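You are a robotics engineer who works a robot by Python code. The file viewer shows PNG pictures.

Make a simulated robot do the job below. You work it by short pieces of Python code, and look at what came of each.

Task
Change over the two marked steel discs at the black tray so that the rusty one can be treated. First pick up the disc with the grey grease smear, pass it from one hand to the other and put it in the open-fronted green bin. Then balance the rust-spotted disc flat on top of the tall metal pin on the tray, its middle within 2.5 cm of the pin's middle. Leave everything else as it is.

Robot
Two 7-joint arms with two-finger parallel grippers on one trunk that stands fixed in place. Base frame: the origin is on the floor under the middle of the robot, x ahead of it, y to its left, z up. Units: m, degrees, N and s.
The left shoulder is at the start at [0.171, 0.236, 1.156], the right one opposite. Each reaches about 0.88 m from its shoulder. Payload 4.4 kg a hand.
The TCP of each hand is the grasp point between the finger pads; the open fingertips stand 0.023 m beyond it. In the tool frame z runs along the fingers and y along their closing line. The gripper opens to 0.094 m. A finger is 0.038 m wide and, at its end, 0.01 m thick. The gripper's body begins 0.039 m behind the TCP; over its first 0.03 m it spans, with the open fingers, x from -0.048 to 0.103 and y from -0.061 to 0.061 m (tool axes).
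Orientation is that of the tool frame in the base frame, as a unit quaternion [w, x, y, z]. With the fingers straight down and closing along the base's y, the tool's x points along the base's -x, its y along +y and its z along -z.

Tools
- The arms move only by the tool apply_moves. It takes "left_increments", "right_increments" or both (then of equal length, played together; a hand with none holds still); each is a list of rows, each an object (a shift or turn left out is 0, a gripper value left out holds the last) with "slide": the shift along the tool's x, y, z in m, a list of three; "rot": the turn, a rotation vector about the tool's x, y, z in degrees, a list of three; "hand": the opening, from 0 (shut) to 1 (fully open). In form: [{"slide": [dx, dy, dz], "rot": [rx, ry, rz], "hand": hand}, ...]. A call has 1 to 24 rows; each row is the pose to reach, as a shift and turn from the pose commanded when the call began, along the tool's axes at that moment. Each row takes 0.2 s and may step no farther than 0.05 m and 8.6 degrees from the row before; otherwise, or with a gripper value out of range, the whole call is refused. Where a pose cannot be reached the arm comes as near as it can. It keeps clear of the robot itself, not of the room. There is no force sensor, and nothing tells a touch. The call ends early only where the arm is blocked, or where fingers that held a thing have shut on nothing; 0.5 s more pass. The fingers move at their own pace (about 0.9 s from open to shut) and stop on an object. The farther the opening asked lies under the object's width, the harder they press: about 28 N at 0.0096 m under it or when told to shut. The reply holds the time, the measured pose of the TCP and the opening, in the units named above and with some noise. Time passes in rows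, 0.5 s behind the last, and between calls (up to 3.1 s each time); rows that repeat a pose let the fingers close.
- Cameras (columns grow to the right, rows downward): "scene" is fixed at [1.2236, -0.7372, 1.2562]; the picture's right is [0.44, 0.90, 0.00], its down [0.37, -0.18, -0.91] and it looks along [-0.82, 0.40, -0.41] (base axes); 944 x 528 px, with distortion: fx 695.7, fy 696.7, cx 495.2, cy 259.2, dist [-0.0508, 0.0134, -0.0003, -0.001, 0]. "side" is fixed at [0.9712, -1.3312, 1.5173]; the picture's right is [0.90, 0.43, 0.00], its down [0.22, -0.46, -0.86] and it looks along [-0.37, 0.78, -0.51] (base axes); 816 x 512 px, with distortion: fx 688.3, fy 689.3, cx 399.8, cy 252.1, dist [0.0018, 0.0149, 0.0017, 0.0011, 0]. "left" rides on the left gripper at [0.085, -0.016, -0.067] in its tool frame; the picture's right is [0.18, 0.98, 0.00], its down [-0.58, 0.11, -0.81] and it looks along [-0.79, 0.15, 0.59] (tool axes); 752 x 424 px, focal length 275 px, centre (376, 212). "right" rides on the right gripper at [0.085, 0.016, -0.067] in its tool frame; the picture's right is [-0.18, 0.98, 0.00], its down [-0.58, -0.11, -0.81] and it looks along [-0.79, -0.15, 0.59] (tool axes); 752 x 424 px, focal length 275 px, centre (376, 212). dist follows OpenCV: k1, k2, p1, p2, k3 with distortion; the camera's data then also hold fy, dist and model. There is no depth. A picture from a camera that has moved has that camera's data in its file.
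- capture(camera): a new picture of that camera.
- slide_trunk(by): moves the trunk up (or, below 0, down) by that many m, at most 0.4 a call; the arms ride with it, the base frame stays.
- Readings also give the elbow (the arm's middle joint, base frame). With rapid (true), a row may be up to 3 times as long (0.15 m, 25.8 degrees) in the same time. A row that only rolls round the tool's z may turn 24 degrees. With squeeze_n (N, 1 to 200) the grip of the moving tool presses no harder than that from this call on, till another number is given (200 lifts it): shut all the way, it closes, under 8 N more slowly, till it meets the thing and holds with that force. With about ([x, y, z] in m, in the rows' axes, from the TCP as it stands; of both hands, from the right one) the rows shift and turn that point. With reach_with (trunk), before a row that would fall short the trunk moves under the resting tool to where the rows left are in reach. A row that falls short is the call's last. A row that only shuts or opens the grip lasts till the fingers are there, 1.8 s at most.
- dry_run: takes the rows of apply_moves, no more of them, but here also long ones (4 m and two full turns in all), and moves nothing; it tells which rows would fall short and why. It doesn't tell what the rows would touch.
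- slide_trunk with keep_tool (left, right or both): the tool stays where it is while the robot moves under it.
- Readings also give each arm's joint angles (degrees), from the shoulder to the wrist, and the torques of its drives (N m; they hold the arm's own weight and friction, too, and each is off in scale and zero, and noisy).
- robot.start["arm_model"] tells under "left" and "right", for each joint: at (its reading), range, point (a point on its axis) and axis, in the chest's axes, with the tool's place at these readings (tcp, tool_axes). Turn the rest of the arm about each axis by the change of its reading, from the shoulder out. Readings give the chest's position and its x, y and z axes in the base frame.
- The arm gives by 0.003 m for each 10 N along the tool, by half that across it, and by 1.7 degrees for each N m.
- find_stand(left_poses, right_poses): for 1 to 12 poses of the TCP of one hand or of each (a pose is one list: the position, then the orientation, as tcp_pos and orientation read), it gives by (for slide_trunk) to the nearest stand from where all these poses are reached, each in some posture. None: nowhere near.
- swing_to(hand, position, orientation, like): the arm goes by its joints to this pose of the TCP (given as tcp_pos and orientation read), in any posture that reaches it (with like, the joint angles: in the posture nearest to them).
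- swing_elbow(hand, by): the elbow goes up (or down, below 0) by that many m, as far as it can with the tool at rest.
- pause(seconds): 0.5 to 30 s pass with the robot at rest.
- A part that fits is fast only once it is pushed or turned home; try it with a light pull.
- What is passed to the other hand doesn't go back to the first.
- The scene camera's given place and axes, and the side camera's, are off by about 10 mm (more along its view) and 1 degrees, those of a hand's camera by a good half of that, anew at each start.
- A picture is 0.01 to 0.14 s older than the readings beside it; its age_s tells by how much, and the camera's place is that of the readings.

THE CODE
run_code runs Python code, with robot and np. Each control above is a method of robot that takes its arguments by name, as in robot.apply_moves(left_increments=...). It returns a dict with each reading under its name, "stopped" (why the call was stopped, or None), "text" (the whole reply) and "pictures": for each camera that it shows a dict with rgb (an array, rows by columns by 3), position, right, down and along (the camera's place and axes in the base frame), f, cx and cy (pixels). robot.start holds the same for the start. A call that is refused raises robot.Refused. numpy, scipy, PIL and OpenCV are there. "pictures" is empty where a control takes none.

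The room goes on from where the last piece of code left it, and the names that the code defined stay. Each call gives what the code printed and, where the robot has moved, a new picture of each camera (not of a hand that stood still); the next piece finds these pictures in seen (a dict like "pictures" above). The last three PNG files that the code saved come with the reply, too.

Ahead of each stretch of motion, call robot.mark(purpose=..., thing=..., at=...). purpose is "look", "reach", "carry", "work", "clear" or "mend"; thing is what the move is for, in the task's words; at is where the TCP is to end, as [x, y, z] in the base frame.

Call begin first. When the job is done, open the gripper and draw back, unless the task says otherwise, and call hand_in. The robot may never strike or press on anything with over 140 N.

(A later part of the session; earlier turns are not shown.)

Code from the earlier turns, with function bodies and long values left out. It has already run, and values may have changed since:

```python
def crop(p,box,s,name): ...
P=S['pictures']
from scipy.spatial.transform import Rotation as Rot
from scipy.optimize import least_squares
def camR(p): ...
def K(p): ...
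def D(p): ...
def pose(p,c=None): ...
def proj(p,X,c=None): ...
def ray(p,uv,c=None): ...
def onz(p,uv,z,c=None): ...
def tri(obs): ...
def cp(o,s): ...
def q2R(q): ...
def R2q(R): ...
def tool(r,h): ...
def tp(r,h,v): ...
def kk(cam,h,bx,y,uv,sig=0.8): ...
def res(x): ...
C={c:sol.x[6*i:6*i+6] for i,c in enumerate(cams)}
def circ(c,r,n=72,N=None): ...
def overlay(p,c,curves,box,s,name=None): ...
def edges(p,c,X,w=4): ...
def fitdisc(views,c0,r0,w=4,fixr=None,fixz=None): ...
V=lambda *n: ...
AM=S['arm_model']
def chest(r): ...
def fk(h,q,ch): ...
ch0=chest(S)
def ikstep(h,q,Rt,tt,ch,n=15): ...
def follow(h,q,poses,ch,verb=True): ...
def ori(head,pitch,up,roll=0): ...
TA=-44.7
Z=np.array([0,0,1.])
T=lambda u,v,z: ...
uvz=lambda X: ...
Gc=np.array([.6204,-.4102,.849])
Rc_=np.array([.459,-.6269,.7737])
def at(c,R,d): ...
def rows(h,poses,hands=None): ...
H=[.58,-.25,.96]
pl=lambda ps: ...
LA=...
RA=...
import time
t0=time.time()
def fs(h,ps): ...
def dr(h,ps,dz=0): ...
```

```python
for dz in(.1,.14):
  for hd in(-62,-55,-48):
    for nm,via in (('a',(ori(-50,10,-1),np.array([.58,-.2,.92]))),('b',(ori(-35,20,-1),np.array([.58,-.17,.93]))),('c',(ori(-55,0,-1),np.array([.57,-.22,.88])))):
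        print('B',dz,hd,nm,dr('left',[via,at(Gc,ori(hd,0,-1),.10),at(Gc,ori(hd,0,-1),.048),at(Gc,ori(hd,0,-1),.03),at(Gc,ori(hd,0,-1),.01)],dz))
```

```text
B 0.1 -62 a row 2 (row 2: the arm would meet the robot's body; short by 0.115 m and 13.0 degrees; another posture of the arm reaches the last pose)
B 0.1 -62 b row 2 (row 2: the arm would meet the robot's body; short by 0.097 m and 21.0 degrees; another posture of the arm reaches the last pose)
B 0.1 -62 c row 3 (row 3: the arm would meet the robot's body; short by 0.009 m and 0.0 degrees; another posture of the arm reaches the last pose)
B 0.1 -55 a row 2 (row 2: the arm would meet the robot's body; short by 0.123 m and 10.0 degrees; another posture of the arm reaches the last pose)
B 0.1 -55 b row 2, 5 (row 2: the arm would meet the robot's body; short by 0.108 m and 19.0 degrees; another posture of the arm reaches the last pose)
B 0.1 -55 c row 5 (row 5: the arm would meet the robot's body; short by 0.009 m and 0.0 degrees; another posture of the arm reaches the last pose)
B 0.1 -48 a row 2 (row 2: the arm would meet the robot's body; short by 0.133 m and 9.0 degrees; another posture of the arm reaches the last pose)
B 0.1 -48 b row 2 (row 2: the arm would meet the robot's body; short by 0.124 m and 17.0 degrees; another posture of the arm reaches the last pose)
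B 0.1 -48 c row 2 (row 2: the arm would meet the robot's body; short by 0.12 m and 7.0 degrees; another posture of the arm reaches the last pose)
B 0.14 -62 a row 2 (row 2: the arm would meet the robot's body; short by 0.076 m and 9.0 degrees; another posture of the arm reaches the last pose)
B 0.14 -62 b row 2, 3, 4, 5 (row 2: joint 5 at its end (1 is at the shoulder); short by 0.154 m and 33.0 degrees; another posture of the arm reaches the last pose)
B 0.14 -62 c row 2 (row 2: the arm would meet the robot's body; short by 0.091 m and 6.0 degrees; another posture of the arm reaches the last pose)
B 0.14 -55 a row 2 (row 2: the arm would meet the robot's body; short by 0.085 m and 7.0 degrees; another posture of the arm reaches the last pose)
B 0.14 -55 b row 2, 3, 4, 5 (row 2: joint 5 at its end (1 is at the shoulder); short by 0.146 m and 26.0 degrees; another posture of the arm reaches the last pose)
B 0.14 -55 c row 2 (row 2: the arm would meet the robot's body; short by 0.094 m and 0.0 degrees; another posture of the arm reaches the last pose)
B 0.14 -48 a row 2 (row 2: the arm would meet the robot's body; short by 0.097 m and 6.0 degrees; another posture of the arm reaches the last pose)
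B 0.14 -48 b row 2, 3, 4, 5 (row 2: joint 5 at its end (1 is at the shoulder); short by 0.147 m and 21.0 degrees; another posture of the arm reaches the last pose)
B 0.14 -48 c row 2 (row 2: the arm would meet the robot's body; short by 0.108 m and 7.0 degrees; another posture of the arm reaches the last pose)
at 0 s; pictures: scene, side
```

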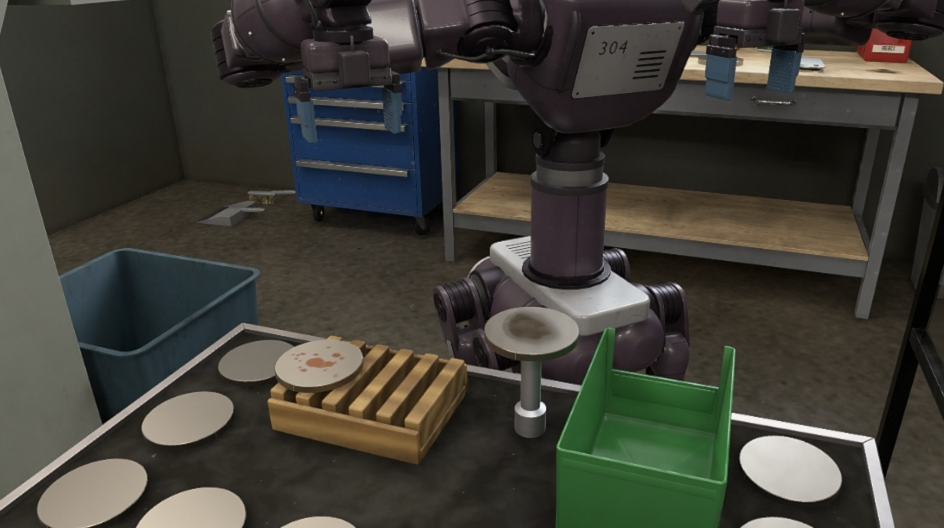

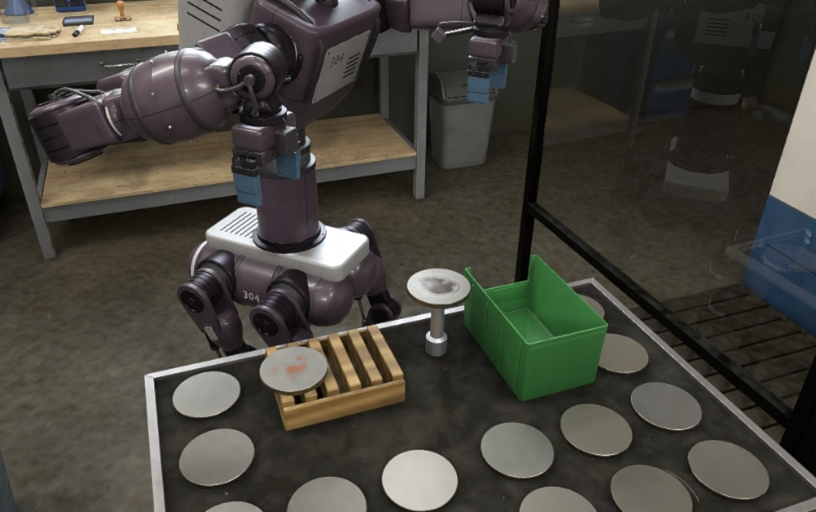

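```python
def iksol(h,Rt,tt,ch,q0,ez):
    rg=np.array(AM[h]['range'])
    def f(q):
        R,t,p,a=fk(h,q,ch)
        return np.r_[(tt-t)*100,30*Rot.from_matrix(Rt@R.T).as_rotvec(),(p[3][2]-ez)*10]
    s=least_squares(f,np.clip(q0,rg[:,0]+1,rg[:,1]-1),bounds=(rg[:,0],rg[:,1]));return s.x,s.cost
ch1=(ch0[0],ch0[1]-.1*Z)
for hd in(-60,-54):
  for d in(.10,.048):
    for ez in(1.1,1.05,1.0,.95,.9,.85):
        q,c=iksol('left',*at(Gc,ori(hd,0,-1),d),ch1,[90,0,-70,60,0,20,-150],ez)
        q2,c2=iksol('left',*at(Gc,ori(hd,0,-1),d),ch1,[90,0,-70,60,-120,-20,-60],ez)
        print(hd,d,ez,np.round(q),'%.3f'%c,np.round(q2),'%.3f'%c2,np.round(fk('left',q2,ch1)[2][3],3))
```

```text
-60 0.1 1.1 [ 127.    2. -120.   87.  -24.  -59. -120.] 0.000 [  49.  -17.  -36.   85. -164.   26. -102.] 6.870 [0.3   0.079 0.73 ]
-60 0.1 1.05 [ 117.    7. -110.   87.  -28.  -53. -133.] 0.000 [  49.  -17.  -36.   85. -164.   26. -102.] 5.144 [0.3   0.079 0.73 ]
-60 0.1 1.0 [ 108.    9. -100.   87.  -31.  -48. -145.] 0.000 [  49.  -17.  -36.   85. -164.   26. -102.] 3.668 [0.299 0.079 0.73 ]
-60 0.1 0.95 [  99.   10.  -91.   87.  -32.  -43. -157.] 0.000 [  49.  -17.  -36.   85. -164.   26. -102.] 2.441 [0.299 0.079 0.729]
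-60 0.1 0.9 [  90.   10.  -82.   87.  -31.  -38. -169.] 0.000 [  48.  -17.  -36.   86. -164.   26. -102.] 1.463 [0.298 0.079 0.729]
-60 0.1 0.85 [  88.    9.  -80.   87.  -31.  -37. -172.] 0.082 [  48.  -17.  -36.   86. -164.   26. -102.] 0.734 [0.298 0.079 0.729]
-60 0.048 1.1 [ 131.   -7. -127.   73.  -21.  -54. -109.] 0.000 [  58.  -20.  -34.   72. -164.   20. -100.] 5.685 [0.331 0.05  0.764]
-60 0.048 1.05 [ 119.   -0. -112.   74.  -28.  -48. -126.] 0.000 [  58.  -20.  -33.   72. -164.   20. -100.] 4.129 [0.33  0.049 0.764]
-60 0.048 1.0 [ 109.    3. -100.   74.  -31.  -42. -140.] 0.000 [  57.  -21.  -33.   72. -164.   20. -100.] 2.821 [0.329 0.049 0.763]
-60 0.048 0.95 [ 100.    3.  -89.   74.  -33.  -37. -153.] 0.000 [  57.  -21.  -33.   72. -164.   20. -100.] 1.762 [0.328 0.049 0.763]
-60 0.048 0.9 [  91.    2.  -79.   74.  -33.  -31. -168.] 0.000 [  57.  -21.  -33.   72. -164.   20. -100.] 0.951 [0.328 0.049 0.763]
-60 0.048 0.85 [  89.    2.  -76.   74.  -33.  -30. -172.] 0.066 [  57.  -21.  -33.   72. -164.   20. -100.] 0.388 [0.327 0.049 0.762]
-54 0.1 1.1 [ 128.   -1. -120.   87.  -15.  -64. -124.] 0.000 [  43.  -23.  -32.   85. -164.   25. -112.] 8.813 [0.26  0.055 0.728]
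-54 0.1 1.05 [ 117.    4. -109.   87.  -21.  -60. -137.] 0.000 [  43.  -23.  -32.   85. -164.   25. -112.] 7.079 [0.259 0.055 0.728]
-54 0.1 1.0 [ 108.    7. -100.   87.  -24.  -56. -149.] 0.000 [  43.  -23.  -32.   85. -164.   25. -112.] 5.594 [0.259 0.055 0.728]
-54 0.1 0.95 [ 100.    8.  -91.   87.  -27.  -52. -160.] 0.000 [  42.  -23.  -32.   85. -164.   25. -112.] 4.359 [0.259 0.055 0.728]
-54 0.1 0.9 [  91.    7.  -83.   87.  -29.  -47. -171.] 0.000 [  42.  -23.  -32.   85. -164.   25. -112.] 3.373 [0.258 0.055 0.728]
-54 0.1 0.85 [  90.    7.  -82.   87.  -29.  -47. -172.] 0.105 [  42.  -23.  -32.   85. -164.   25. -112.] 2.636 [0.258 0.055 0.728]
-54 0.048 1.1 [ 132.   -9. -126.   73.  -11.  -57. -114.] 0.000 [  55.  -23.  -31.   72. -164.   18. -105.] 8.783 [0.312 0.041 0.76 ]
-54 0.048 1.05 [ 120.   -2. -112.   74.  -19.  -53. -131.] 0.000 [  54.  -23.  -31.   72. -164.   19. -106.] 7.205 [0.311 0.041 0.759]
-54 0.048 1.0 [ 110.    1. -100.   74.  -24.  -49. -145.] 0.000 [  54.  -23.  -31.   72. -164.   19. -106.] 5.876 [0.311 0.041 0.759]
-54 0.048 0.95 [ 101.    1.  -90.   74.  -28.  -45. -157.] 0.000 [  54.  -23.  -31.   72. -164.   19. -106.] 4.796 [0.31  0.041 0.759]
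-54 0.048 0.9 [  92.    1.  -80.   74.  -30.  -40. -170.] 0.000 [  54.  -23.  -31.   72. -164.   19. -106.] 3.964 [0.31  0.041 0.758]
-54 0.048 0.85 [  90.    0.  -78.   74.  -31.  -39. -172.] 0.086 [  54.  -23.  -31.   72. -164.   19. -106.] 3.380 [0.31  0.041 0.758]
at 0 s; pictures: none, as the robot has not moved
```

```python
qt,c=iksol('left',*at(Gc,ori(-58,0,-1),.115),ch1,[110,0,-100,80,-30,-50,-130],1.03)
qs=np.array(AM['left']['at']);print(qt)
for s in np.linspace(0,1,11):
    R,t,p,a=fk('left',qs+(qt-qs)*s,ch1)
    tips=[t+R@np.array([0,y,.023]) for y in(-.06,.06)]
    print('%.1f'%s,uvz(t),uvz(tips[0]),uvz(tips[1]),'cam',uvz(t+R@[.095,-.016,-.074]),'wrist',uvz(p[5]))
H=np.array([.65,-.38,.96])
RB=[at(H,ori(30,0,1),.11),at(H,ori(30,0,1),.05),(ori(TA,45,1),T(.78,.295,.90)),(ori(TA,45,1),T(.79,.295,.79)),(ori(TA,45,1),T(.7,.295,.93)),(ori(0,25,1),T(.7,0,.93)),at(Rc_+[0,0,.05],ori(45,15,1),.11),at(Rc_,ori(45,15,1),.11),at(Rc_,ori(45,15,1),.055),at(Gc+[0,0,.03],ori(25,0,1),.055),at(Gc,ori(25,0,1),.055),at(Gc,ori(25,0,1),.13)]
print(dr('right',RB,.1))
follow('right',AM['right']['at'],RB,ch1);
```

```text
[ 112.7436    8.8668 -105.4662   90.7094  -27.1028  -55.4086 -140.7623]
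0.0 [0.4598 0.3506 1.0068] [0.502  0.308  0.9838] [0.4176 0.3932 0.9838] cam [0.4036 0.2724 1.0808] wrist [0.4598 0.3506 1.1689]
0.1 [0.4785 0.2946 0.9788] [0.5164 0.2436 0.9689] [0.4428 0.3351 0.944 ] cam [0.41   0.2417 1.0641] wrist [0.4711 0.3315 1.1364]
0.2 [0.4939 0.2414 0.9588] [0.5282 0.1873 0.9631] [0.4636 0.2753 0.9133] cam [0.4164 0.2131 1.0479] wrist [0.4796 0.3128 1.1035]
0.3 [0.5086 0.1947 0.9452] [0.5409 0.1422 0.9635] [0.4829 0.2187 0.8914] cam [0.4236 0.1866 1.0316] wrist [0.4852 0.2949 1.0704]
0.4 [0.5247 0.1571 0.9356] [0.5562 0.1101 0.9662] [0.5036 0.1697 0.8763] cam [0.4324 0.1621 1.0144] wrist [0.4881 0.2779 1.0372]
0.5 [0.5432 0.1305 0.9272] [0.5746 0.0917 0.9676] [0.5273 0.132  0.865 ] cam [0.4433 0.14   0.9958] wrist [0.4884 0.2622 1.0042]
0.6 [0.5634 0.116  0.9175] [0.5947 0.0864 0.9652] [0.554  0.1081 0.8544] cam [0.4566 0.1209 0.975 ] wrist [0.4864 0.2479 0.9716]
0.7 [0.5837 0.1137 0.9045] [0.6141 0.0932 0.9573] [0.5821 0.0998 0.8418] cam [0.472  0.1057 0.9516] wrist [0.4823 0.2352 0.9396]
0.8 [0.6014 0.1233 0.8881] [0.6298 0.1103 0.9442] [0.6084 0.1075 0.8262] cam [0.4891 0.0956 0.9254] wrist [0.4763 0.2243 0.9084]
0.9 [0.6135 0.1432 0.8689] [0.6392 0.1355 0.9273] [0.629  0.1304 0.8079] cam [0.5068 0.0919 0.8962] wrist [0.4688 0.2154 0.8781]
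1.0 [0.6176 0.1713 0.849 ] [0.64  0.166 0.909] [0.64  0.166 0.789] cam [0.5237 0.0958 0.865 ] wrist [0.4599 0.2085 0.849 ]
every row is in reach
   right [ 12.  38.  39. 125.  91. -50.  59.] err 0.0000 turn 105 elbow [ 0.14 -0.49  0.75]
   right [ 20.  39.  31. 122.  83. -47.  64.] err 0.0000 turn 0 elbow [ 0.19 -0.49  0.75]
   right [  60.   25.    3.   99.  -13. -107.  132.] err 0.0000 turn 85 elbow [ 0.43 -0.34  0.79]
   right [ 52.  23.   1.  92. -14. -94. 138.] err 0.0000 turn 0 elbow [ 0.38 -0.34  0.75]
   right [  60.   12.    6.  111.  -29. -115.  121.] err 0.0001 turn 0 elbow [ 0.42 -0.26  0.77]
   right [ 19.  27.  52. 137.  51. -87.  83.] err 0.0000 turn 49 elbow [ 0.17 -0.43  0.71]
   right [   8.   44.   69.   78.  110. -107.   19.] err 0.0000 turn 46 elbow [ 0.11 -0.52  0.79]
   right [   9.   42.   66.   74.  107. -107.   12.] err 0.0000 turn 0 elbow [ 0.11 -0.51  0.78]
   right [  12.   37.   64.   80.  103. -104.   15.] err 0.0000 turn 0 elbow [ 0.13 -0.49  0.75]
   right [ 29.   9.  52. 122.  75. -75.  44.] err 0.0000 turn 25 elbow [ 0.22 -0.31  0.67]
   right [ 27.   6.  51. 119.  76. -74.  38.] err 0.0000 turn 0 elbow [ 0.21 -0.3   0.67]
   right [ 21.   7.  58. 123.  86. -77.  38.] err 0.0000 turn 0 elbow [ 0.17 -0.31  0.67]
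at 0 s; pictures: scene, side
```

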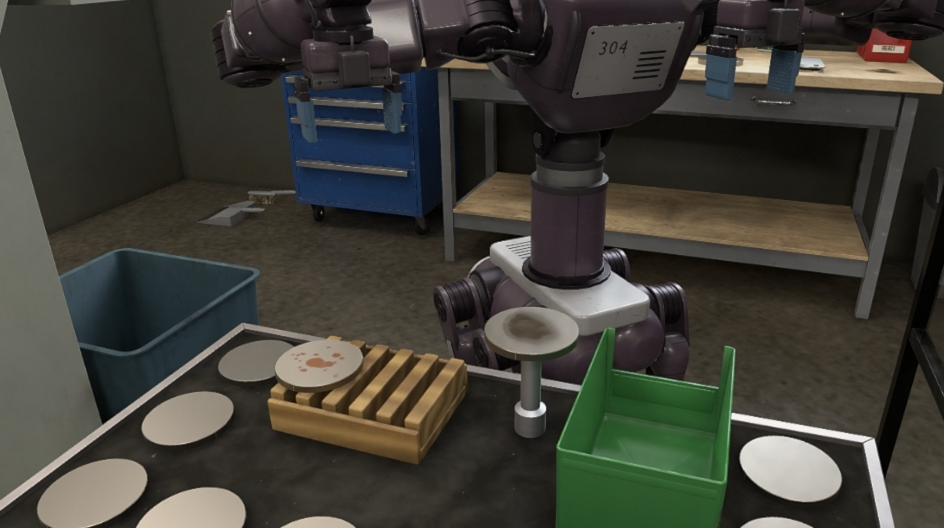

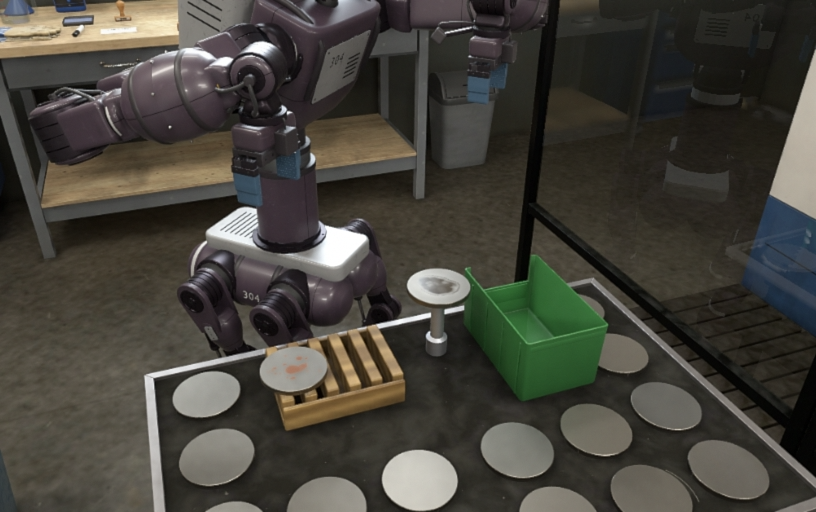

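```python
fl=lambda v:[float(x) for x in v]
RL=ori(-58,0,-1)
robot.mark(purpose='reach',thing='disc with the grey grease smear',at=fl(at(Gc,RL,.046)[1]))
r=robot.slide_trunk(by=-0.1);print(r['text'])
ch=chest(r)
if r['stopped'] is None and np.linalg.norm(ch[1]-ch1[1])<.04:
    pre=at(Gc,RL,.115)
    qt,c=iksol('left',*pre,ch,qt,1.03);print(qt,c)
    r=robot.swing_to(hand='left',position=fl(pre[1]),orientation=R2q(pre[0]),like=fl(qt));print(r['text'])
```

```text
time: 1.8
left_tcp_pos: [0.5712, -0.0749, 1.0098]
left_orientation: [0.002, 0.0, 1.0, -0.002]
left_grip_width: 0.0941
left_joint angles: [126.1, 33.3, -53.2, 110.4, -84.4, 111.9, -74.6]
left_joint torques: [21.79, 4.38, 8.96, -0.93, -0.07, 0.12, 0.01]
left_elbow: [0.6294, 0.2439, 1.038]
right_tcp_pos: [0.3803, -0.5379, 0.9655]
right_orientation: [0.001, 0.0, 1.0, -0.001]
right_grip_width: 0.0942
right_joint angles: [-20.1, 62.8, 83.9, 132.1, 98.6, -112.6, 14.5]
right_joint torques: [-6.32, 8.32, 12.18, -0.55, -0.01, 0.1, 0.22]
right_elbow: [0.0669, -0.5874, 0.9911]
trunk travel left (down, up): [-0.052, 0.337]
chest position: [0.2002, 0.0008, 1.0432]
chest axes: [[0.7529, -0.0001, -0.6582], [0.0001, 1.0, 0.0], [0.6582, 0.0, 0.7529]]
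at 2 s; pictures: scene, right, left, side
```

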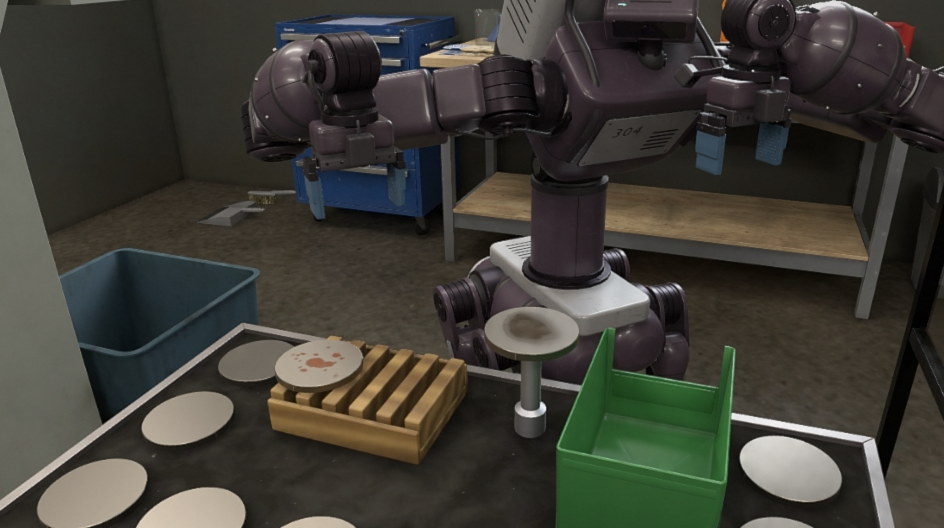

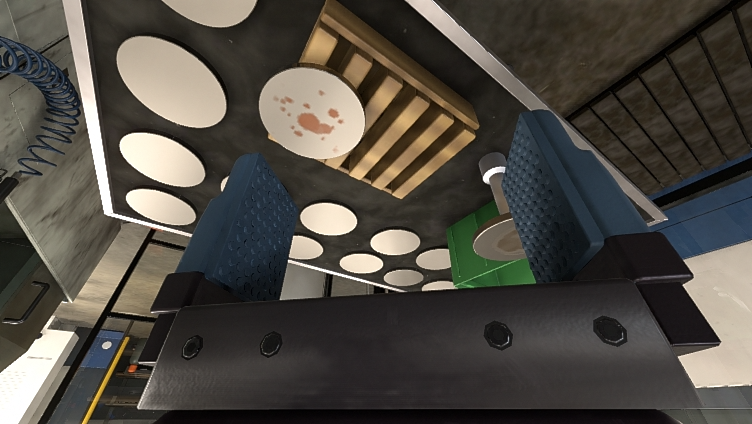

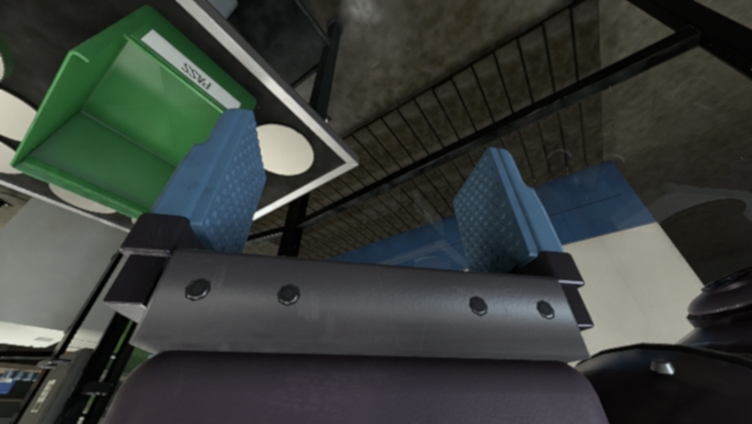

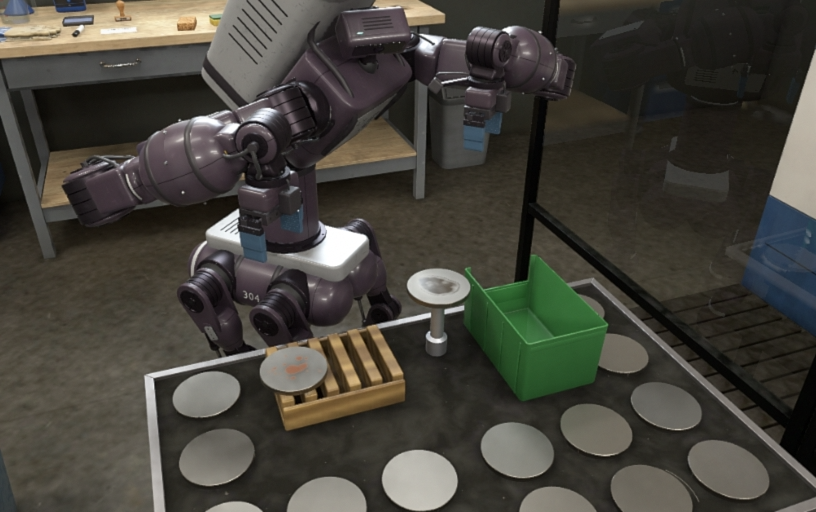

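```python
r1_=r; P1=dict(seen)
CMD={'left':tool(r,'left'),'right':tool(r,'right')}
qL=r['left_joint angles'];qR=r['right_joint angles']
print(fk('left',qL,ch)[1:3],uvz(r['left_elbow']))
H=np.array([.64,-.28,.95])
for pt,u in((45,.76),(45,.79),(45,.81),(45,.83)):
    print('A',pt,u,dr('left',[at(H,ori(-80,0,-1),.11),at(H,ori(-80,0,-1),.05),(ori(TA,30,-1),T(.74,.29,.89)),(ori(TA,pt,-1),T(u,.29,.795)),(ori(TA,pt,-1),T(u-.02,.29,.78))]))
follow('left',qL,[at(H,ori(-80,0,-1),.11),at(H,ori(-80,0,-1),.05),(ori(TA,30,-1),T(.74,.29,.89)),(ori(TA,45,-1),T(.79,.29,.795)),(ori(TA,45,-1),T(.77,.29,.78))],ch)
RA=[at(Gc,ori(20,0,1),.11),at(Gc,ori(20,0,1),.043),at(H,ori(40,0,1),.043),at(Rc_+[0,0,.1],ori(45,15,1),.12),at(Rc_,ori(45,15,1),.055),at(Gc,ori(20,0,1),.055)]
print('A right',dr('right',RA));follow('right',qR,RA,ch)
print('B right',dr('right',RB));follow('right',qR,RB,ch)
for hd in(-65,-58):print('B left',dr('left',[at(Gc,ori(hd,0,-1),.10),at(Gc,ori(hd,0,-1),.048)]))
# fence rail in two views
for nm,uvs in(('side',[(531,210),(785,420)]),):
    print(uvz(onz(P['side'],uvs,.5977,C['side'])))
print('hose',uvz(tri([(P['right'],(95,100),C['right']),(P1['right'],(78,120),C['right'])])),uvz(tri([(P['right'],(42,152),C['right']),(P1['right'],(18,175),C['right'])])))
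```

```text
(array([ 0.5721, -0.0737,  1.0107]), array([[ 0.2153,  0.1716,  1.03  ],
       [ 0.2504,  0.2353,  1.0434],
       [ 0.3621,  0.2463,  1.0387],
       [ 0.626 ,  0.2428,  1.0399],
       [ 0.6295,  0.1369,  1.0845],
       [ 0.5715, -0.073 ,  1.1728],
       [ 0.5717, -0.0733,  1.1178]])) [0.2758 0.6161 1.038 ]
A 45 0.76 every row is in reach
A 45 0.79 row 4 (row 4: the arm would meet the robot's body; short by 0.012 m and 2.0 degrees; another posture of the arm reaches the last pose)
A 45 0.81 row 4, 5 (row 4: the arm would meet the robot's body; short by 0.039 m and 5.0 degrees; no clear posture reaches the last pose from here; it does with the tool turned by [-11.0, -11.0, 0.0] degrees about the base axes)
A 45 0.83 row 4, 5 (row 4: the arm would meet the robot's body; short by 0.064 m and 8.0 degrees; no clear posture reaches the last pose from here)
   left [  76.   15.  -31.  115. -126.   44. -102.] err 0.0000 turn 90 elbow [0.47 0.23 0.73]
   left [  80.    9.  -33.  106. -129.   42. -103.] err 0.0000 turn 0 elbow [0.48 0.18 0.75]
   left [ 104.    5.  -50.   79. -164.   62.  -51.] err 0.0001 turn 46 elbow [0.56 0.11 0.86]
   left [ 105.   -9.  -39.   50. -162.   59.  -68.] err 0.0000 turn 15 elbow [0.51 0.03 0.87]
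   left [ 101.   -6.  -42.   57. -162.   60.  -66.] err 0.0000 turn 0 elbow [0.51 0.05 0.85]
A right every row is in reach
   right [ 32.   5.  66. 134.  88. -74.  41.] err 0.0000 turn 109 elbow [ 0.18 -0.28  0.65]
   right [ 39.   5.  59. 131.  78. -71.  43.] err 0.0000 turn 0 elbow [ 0.23 -0.28  0.65]
   right [ 49.  14.  46. 139.  77. -80.  62.] err 0.0000 turn 20 elbow [ 0.31 -0.31  0.66]
   right [  14.   46.   84.   83.  120. -111.   25.] err 0.0000 turn 16 elbow [ 0.13 -0.53  0.8 ]
   right [  23.   35.   77.   85.  108. -109.   16.] err 0.0001 turn 0 elbow [ 0.16 -0.48  0.74]
   right [ 47.   1.  69. 132.  77. -83.  40.] err 0.0000 turn 29 elbow [ 0.27 -0.24  0.65]
B right row 6, 7, 8, 9 (row 6: joint 4, 6 at its end (1 is at the shoulder); short by 0.186 m and 34.0 degrees; another posture of the arm reaches the last pose)
   right [ 32.  28.  60. 134.  93. -68.  61.] err 0.0000 turn 105 elbow [ 0.21 -0.42  0.69]
   right [ 38.  29.  51. 133.  83. -65.  64.] err 0.0000 turn 0 elbow [ 0.26 -0.42  0.69]
   right [  73.   24.   12.  115.  -21. -114.  122.] err 0.0000 turn 85 elbow [ 0.47 -0.31  0.74]
   right [  62.   26.    7.  110.  -16. -101.  134.] err 0.0001 turn 0 elbow [ 0.41 -0.34  0.71]
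   right [  78.    3.   17.  126.  -45. -115.  102.] err 0.0001 turn 0 elbow [ 0.47 -0.17  0.74]
   right [-54.  65.  68. 142.  10. -18. 172.] err 0.0331 turn 49 elbow [ 0.04 -0.57  1.13]
   right [-24.  59.  52.  81. -20.  82. 168.] err 0.0000 turn 46 elbow [ 0.04 -0.57  0.98]
   right [-17.  57.  47.  77. -24.  83. 166.] err 0.0000 turn 0 elbow [ 0.05 -0.57  0.94]
   right [-16.  57.  44.  84. -25.  75. 167.] err 0.0000 turn 0 elbow [ 0.05 -0.57  0.93]
   right [ -8.  58.  34. 129. -16.   9. 170.] err 0.0000 turn 25 elbow [ 0.08 -0.57  0.9 ]
   right [ -5.  55.  30. 127. -20.  11. 170.] err 0.0000 turn 0 elbow [ 0.08 -0.56  0.88]
   right [-14.  46.  38. 128. -21.  22. 170.] err 0.0000 turn 0 elbow [ 0.01 -0.53  0.89]
B left row 1, 2 (row 1: the arm would meet the robot's body; short by 0.04 m and 13.0 degrees; another posture of the arm reaches the last pose)
B left row 1, 2 (row 1: joint 5 at its end (1 is at the shoulder); short by 0.075 m and 24.0 degrees; another posture of the arm reaches the last pose)
[[0.1159 0.7054 0.5977]
 [1.0036 0.7318 0.5977]]
hose [ 1.4614 -0.6092  0.3501] [ 1.597  -0.6767  0.4982]
at 2 s; pictures: scene, side
```

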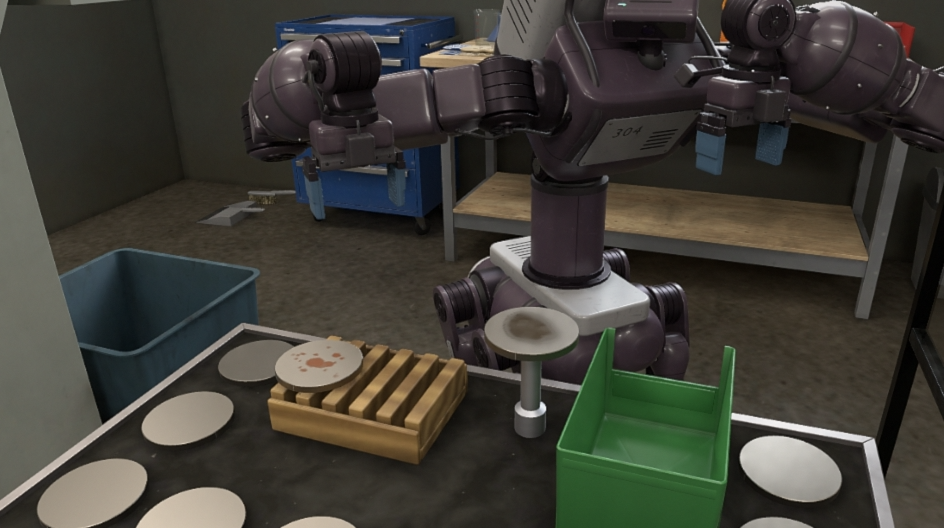

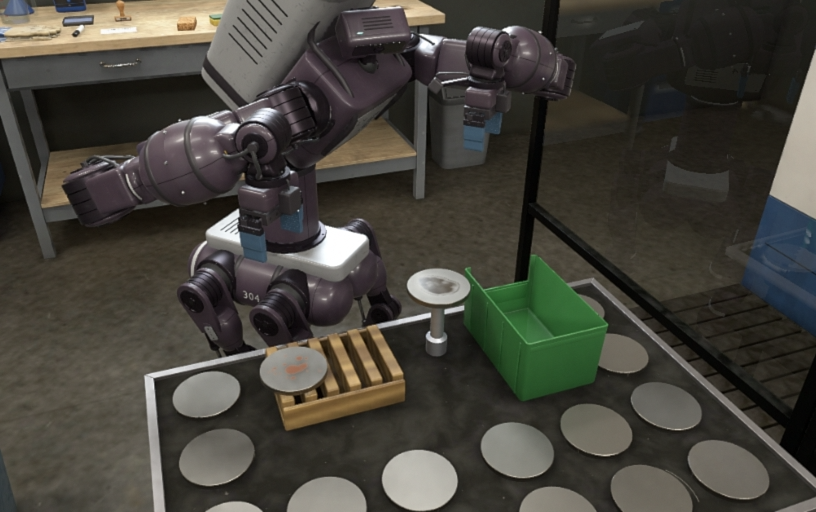

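```python
def bez(ps,s):
    ps=list(ps)
    while len(ps)>1:
        ps=[(Rot.from_rotvec(s*Rot.from_matrix(b[0]@a[0].T).as_rotvec()).as_matrix()@a[0],a[1]+s*(b[1]-a[1])) for a,b in zip(ps[:-1],ps[1:])]
    return ps[0]
def ease(n,k=.6):
    s=np.arange(1,n+1)/n; return (1-k)*s+k*(3*s*s-2*s**3)
def path(h,ctrl,n,start=None,k=.6): return [bez([start or CMD[h]]+ctrl,s) for s in ease(n,k)]
def steps(h,ps):
    a=[CMD[h]]+ps
    return max(np.linalg.norm(p[1]-q[1]) for p,q in zip(a,a[1:])),max(np.degrees(Rot.from_matrix(p[0]@q[0].T).magnitude()) for p,q in zip(a,a[1:]))
def boxp(x,y,z,n=5): return np.array(np.meshgrid(np.linspace(*x,n),np.linspace(*y,n),np.linspace(*z,n))).reshape(3,-1).T
def handpts(h,w):
    cy=.018 if h=='right' else -.018; o={}
    for s,nm in((1,'f+'),(-1,'f-')):
        o[nm]=np.r_[boxp((-.019,.019),(s*w/2,s*(w/2+.010)),(.006,.023)),boxp((-.019,.019),(s*w/2,s*(w/2+.014)),(-.05,.006),9)]
    o['rail']=boxp((-.025,.025),(-.049,.049),(-.056,-.039),7);o['body']=boxp((-.03,.03),(-.051,.051),(-.092,-.056),7)
    o['box']=boxp((-.048,-.025),(-.02,.02),(-.08,-.039));o['cam']=boxp((.079,.11),(cy-.018,cy+.018),(-.09,-.058))
    o['brk']=np.array([[x,cy*x/.095+dy,-.105+(x-.03)*.4+.004] for x in np.linspace(.03,.085,20) for dy in(-.006,.006)])
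    a=np.linspace(0,6.28,16);o['wrist']=np.array([[.05*np.cos(t),.05*np.sin(t),z] for t in a for z in(-.125,-.16,-.2)])
    return o
def lowest(h,p,w): 
    return {k:round(float((v@p[0].T+p[1])[:,2].min()),4) for k,v in handpts(h,w).items()}
LOG=[]
def go(L=None,R=None,hl=None,hr=None,meas=True,**kw):
    global r
    a={}
    if L is not None:a['left_increments']=rows('left',L,hl)
    if R is not None:a['right_increments']=rows('right',R,hr)
    d=robot.dry_run(**a)['text']
    if 'every row is in reach' not in d: raise RuntimeError(d)
    r=robot.apply_moves(**a,**kw);LOG.append(r);print(r['text'])
    for h,ps in(('left',L),('right',R)):
        if ps is not None:
            m=tool(r,h);print(h,'miss mm',(m[1]-ps[-1][1])*1e3,'deg',Rot.from_matrix(m[0]@ps[-1][0].T).as_rotvec(degrees=True))
            CMD[h]=m if (meas or r['stopped']) else ps[-1]
    if r['stopped']: raise RuntimeError(r['stopped'])
    return r
RG=ori(15,0,1)
ps=path('right',[at(Gc,RG,.105)],18);print(steps('right',ps),min(min(lowest('right',p,.07).values()) for p in ps))
robot.mark(purpose='reach',thing='disc with the grey grease smear',at=fl(at(Gc,RG,.046)[1]))
go(R=ps,hr=[.45]*18);
```

```text
(np.float64(0.014917815472158456), np.float64(8.04929300570249)) 0.798
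time: 5.8
left_tcp_pos: [0.5728, -0.0746, 1.0075]
left_orientation: [-0.001, 0.0, 1.0, -0.002]
left_grip_width: 0.0941
left_joint angles: [126.1, 33.3, -53.2, 110.3, -84.4, 112.0, -74.7]
left_joint torques: [23.32, 4.11, 9.93, 0.24, 0.03, 0.14, -0.11]
left_elbow: [0.6303, 0.2415, 1.0362]
right_tcp_pos: [0.5179, -0.4377, 0.8483]
right_orientation: [0.429, 0.432, 0.561, 0.561]
right_grip_width: 0.0418
right_joint angles: [9.4, 18.3, 45.9, 136.4, 89.4, -39.0, 45.7]
right_joint torques: [-3.73, 7.23, 7.27, 9.41, 0.5, 1.08, 0.23]
right_elbow: [0.0555, -0.3803, 0.7166]
right joints allow a turn about the tool's z of: [120.0, -210.0]
trunk travel left (down, up): [-0.052, 0.337]
chest position: [0.2012, -0.0005, 1.0416]
chest axes: [[0.7502, 0.0001, -0.6612], [0.0, 1.0, 0.0001], [0.6612, -0.0001, 0.7502]]
right miss mm [-1.0778 -0.324  -0.7   ] deg [ 0.148   0.1928 -0.0038]
at 6 s; pictures: scene, right, left, side
```

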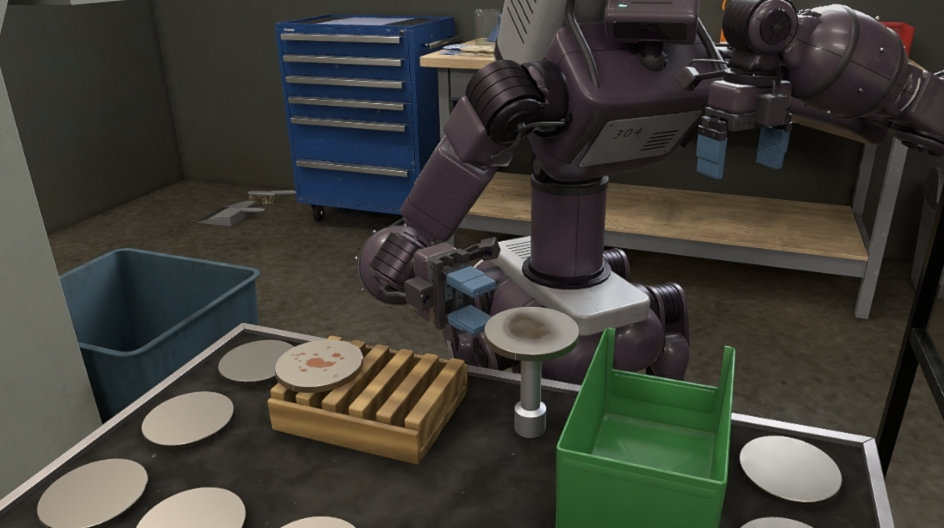

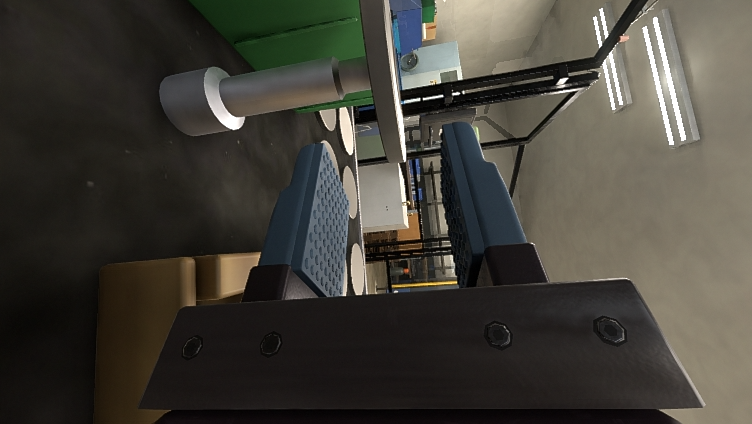

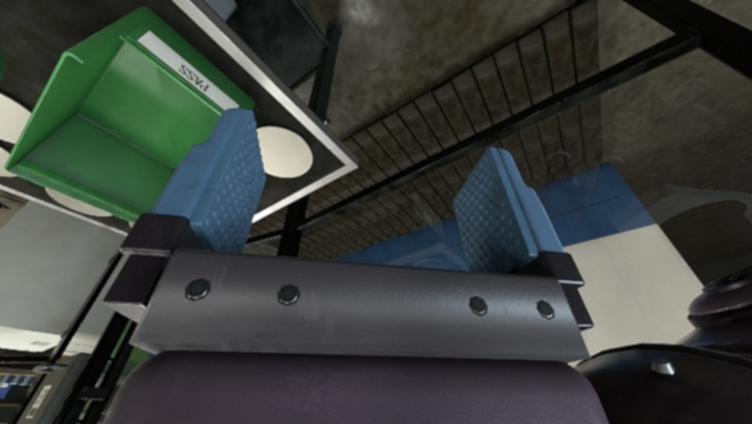

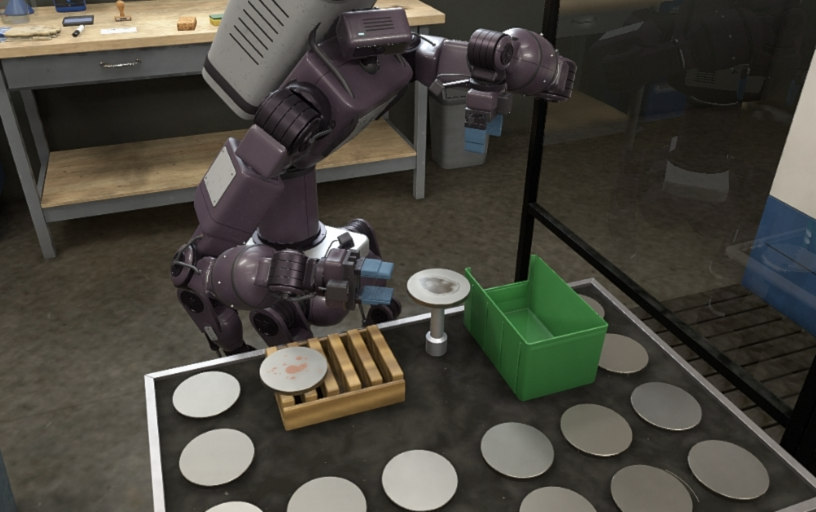

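```python
P2=dict(seen);r2=r
def fingeredges(r,h):
    w=r[h+'_grip_width'];o=[]
    for s in(1,-1):
        for y in(w/2,w/2+.01):
            o+= [[x,s*y,.023] for x in np.linspace(-.019,.019,9)]
        o+=[[x,s*w/2,z] for x in(-.019,.019) for z in np.linspace(-.023,.023,9)]
    R,t=tool(r,h);return np.array(o)@R.T+t
cur=[circ(Gc+[0,0,.004],.0546),circ(Gc-[0,0,.004],.0546),circ([.6204,-.4102,.713],.019,36),circ([.6204,-.4102,.741],.019,36),circ([.6204,-.4102,.79],.012,36),circ([.6204,-.4102,.828],.012,36),fingeredges(r,'right')]
overlay(P2['scene'],C['scene'],cur,(400,230,600,450),5,'a.png')
overlay(P2['side'],C['side'],cur,(310,230,490,370),7,'b.png')
overlay(P2['right'],C['right'],cur,(140,0,520,300),4,'c.png');
```

```text
at 6 s; pictures: a.png, b.png, c.png
```

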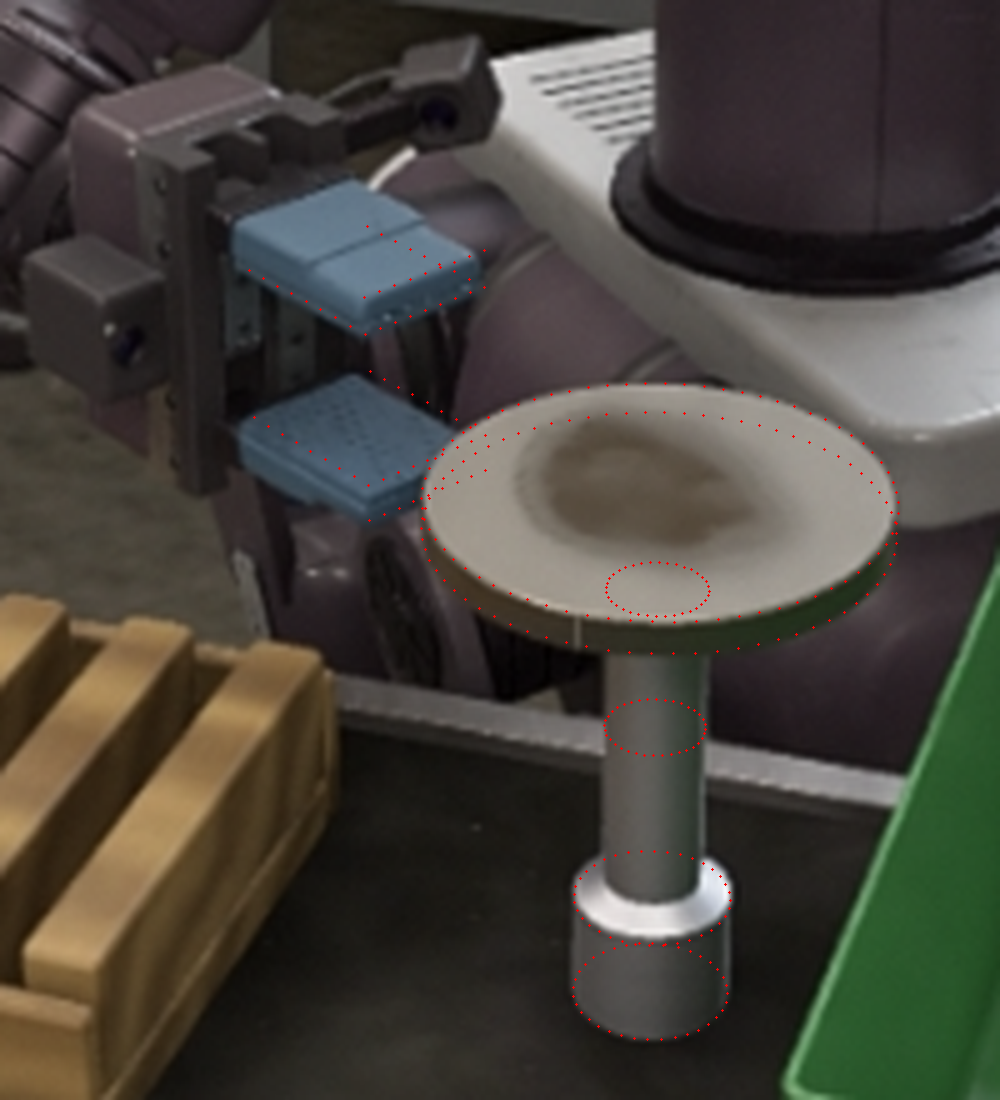

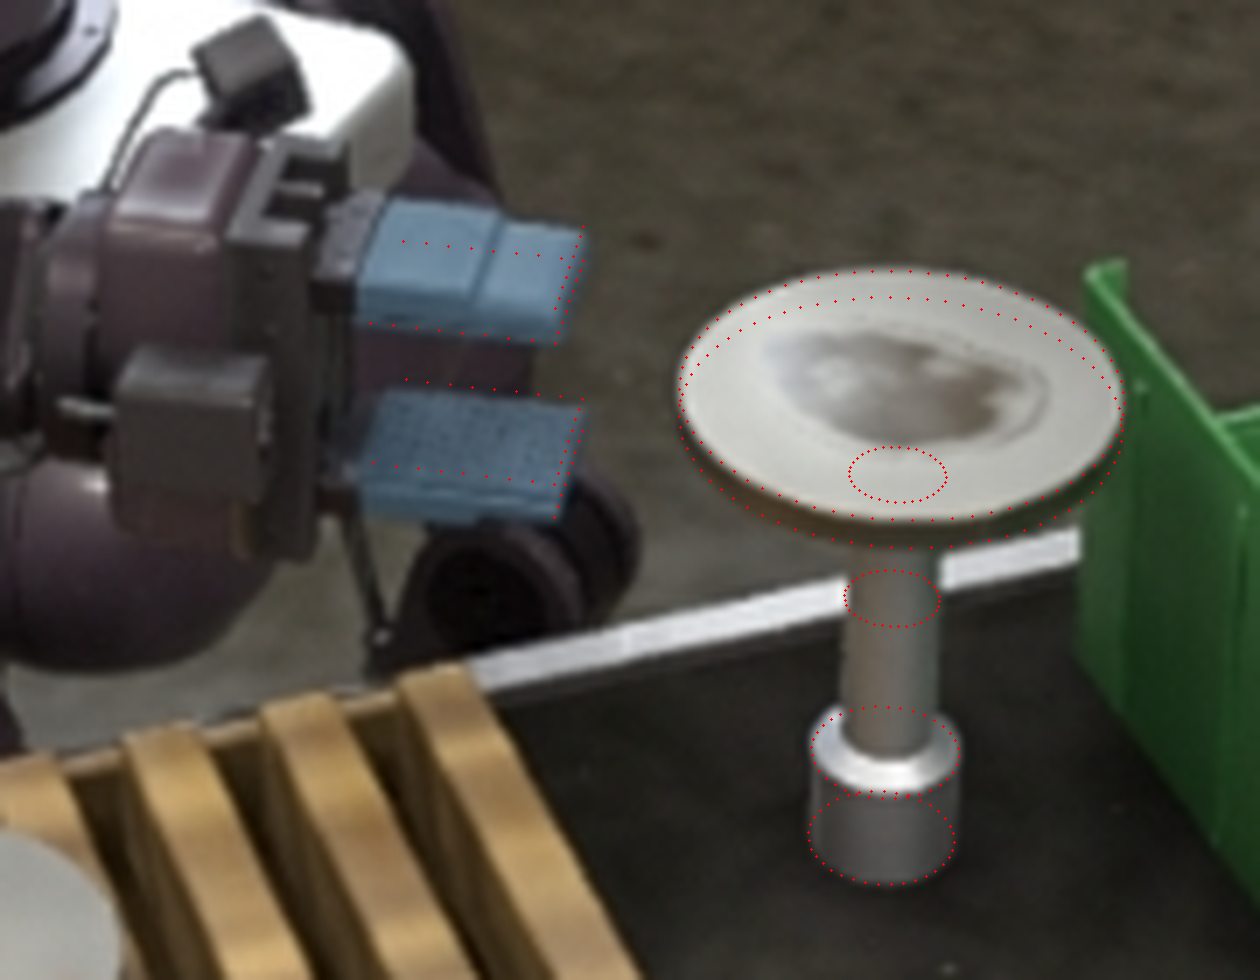

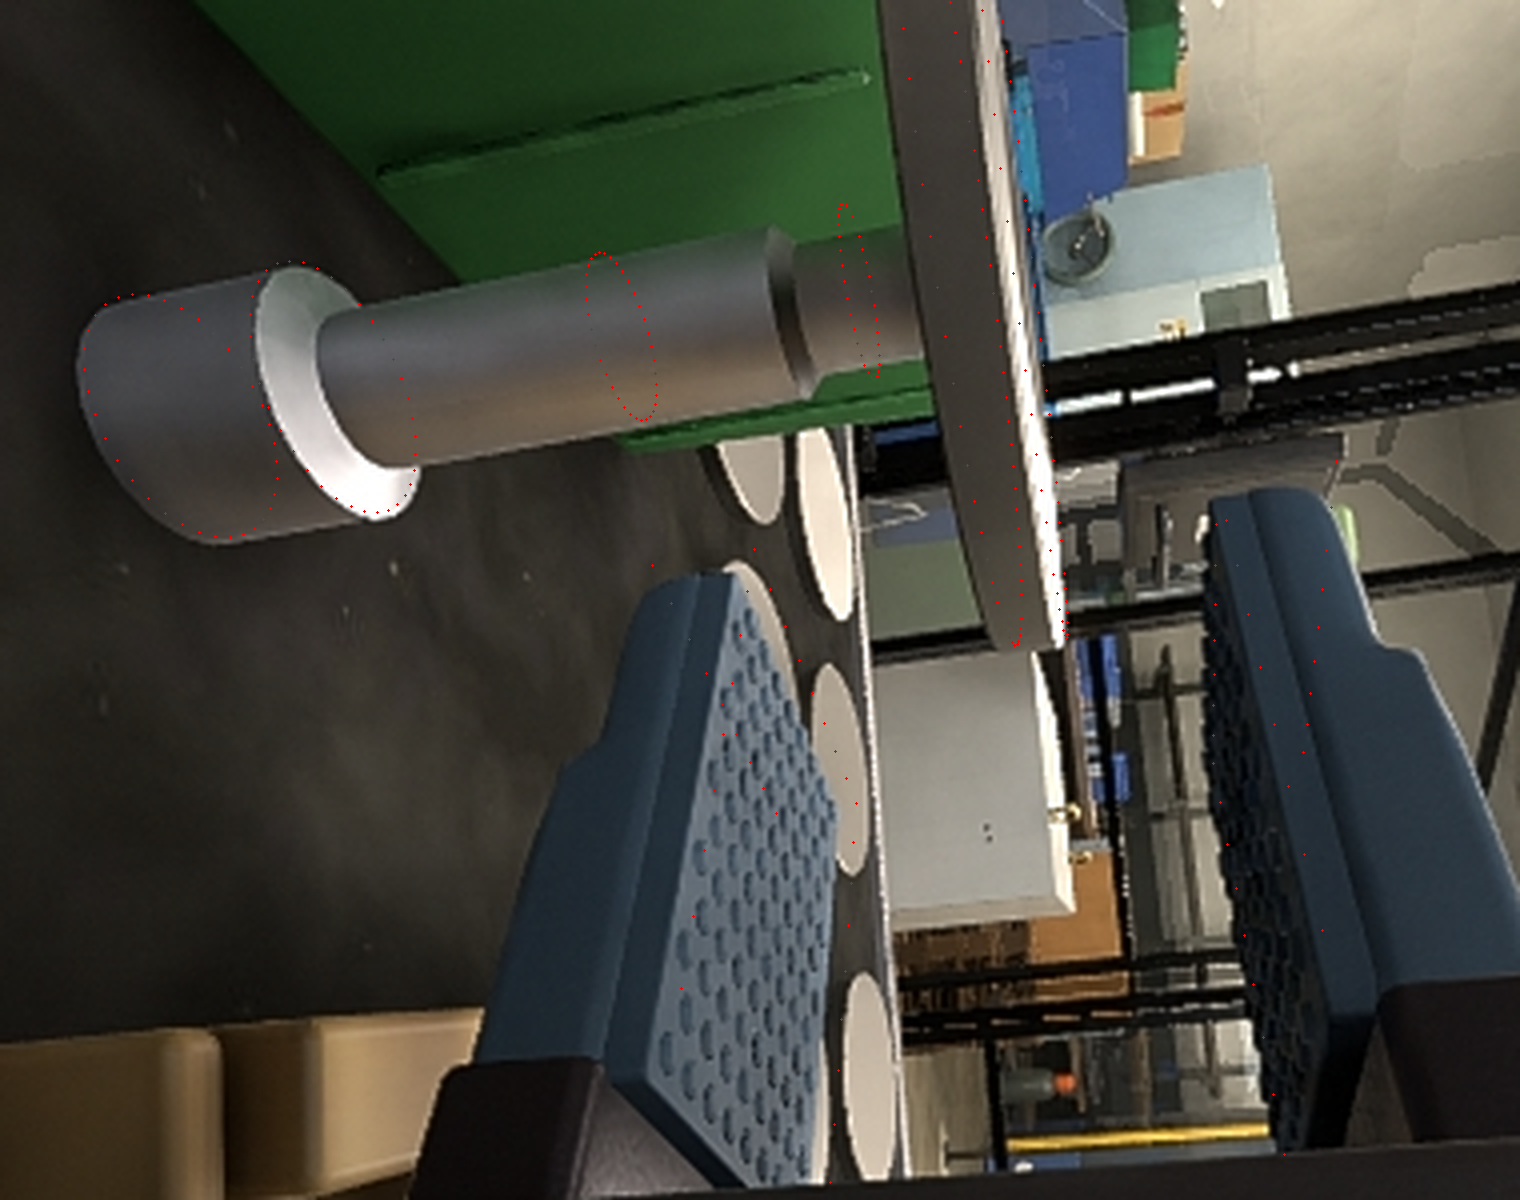

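```python
Gc=np.array([.6204,-.4102,.8483])
ps=path('right',[at(Gc,RG,.046)],6)
go(R=ps+[ps[-1]]*2,hr=[.45,.42,.38,.34,.3,.27,0,0]);
```

```text
time: 8.2
left_tcp_pos: [0.5728, -0.0744, 1.0072]
left_orientation: [-0.001, 0.0, 1.0, -0.002]
left_grip_width: 0.0941
left_joint angles: [126.0, 33.3, -53.2, 110.3, -84.4, 111.9, -74.7]
left_joint torques: [23.35, 3.18, 9.68, -0.23, -0.01, 0.15, 0.04]
left_elbow: [0.6303, 0.2415, 1.0362]
right_tcp_pos: [0.5777, -0.4226, 0.8485]
right_orientation: [0.431, 0.428, 0.562, 0.562]
right_grip_width: 0.01
right_joint angles: [17.6, 22.0, 40.1, 133.1, 77.0, -37.7, 54.0]
right_joint torques: [-1.59, 7.23, 6.1, 8.78, 0.25, 0.64, 0.23]
right_elbow: [0.1155, -0.3964, 0.6989]
right joints allow a turn about the tool's z of: [120.0, -360.0]
trunk travel left (down, up): [-0.052, 0.337]
chest position: [0.2012, -0.0003, 1.0416]
chest axes: [[0.7502, -0.0001, -0.6612], [0.0, 1.0, -0.0001], [0.6612, 0.0001, 0.7502]]
right miss mm [ 1.7326 -0.4943  0.2   ] deg [-0.1479 -0.1928  0.2234]
at 8 s; pictures: scene, right, side
```

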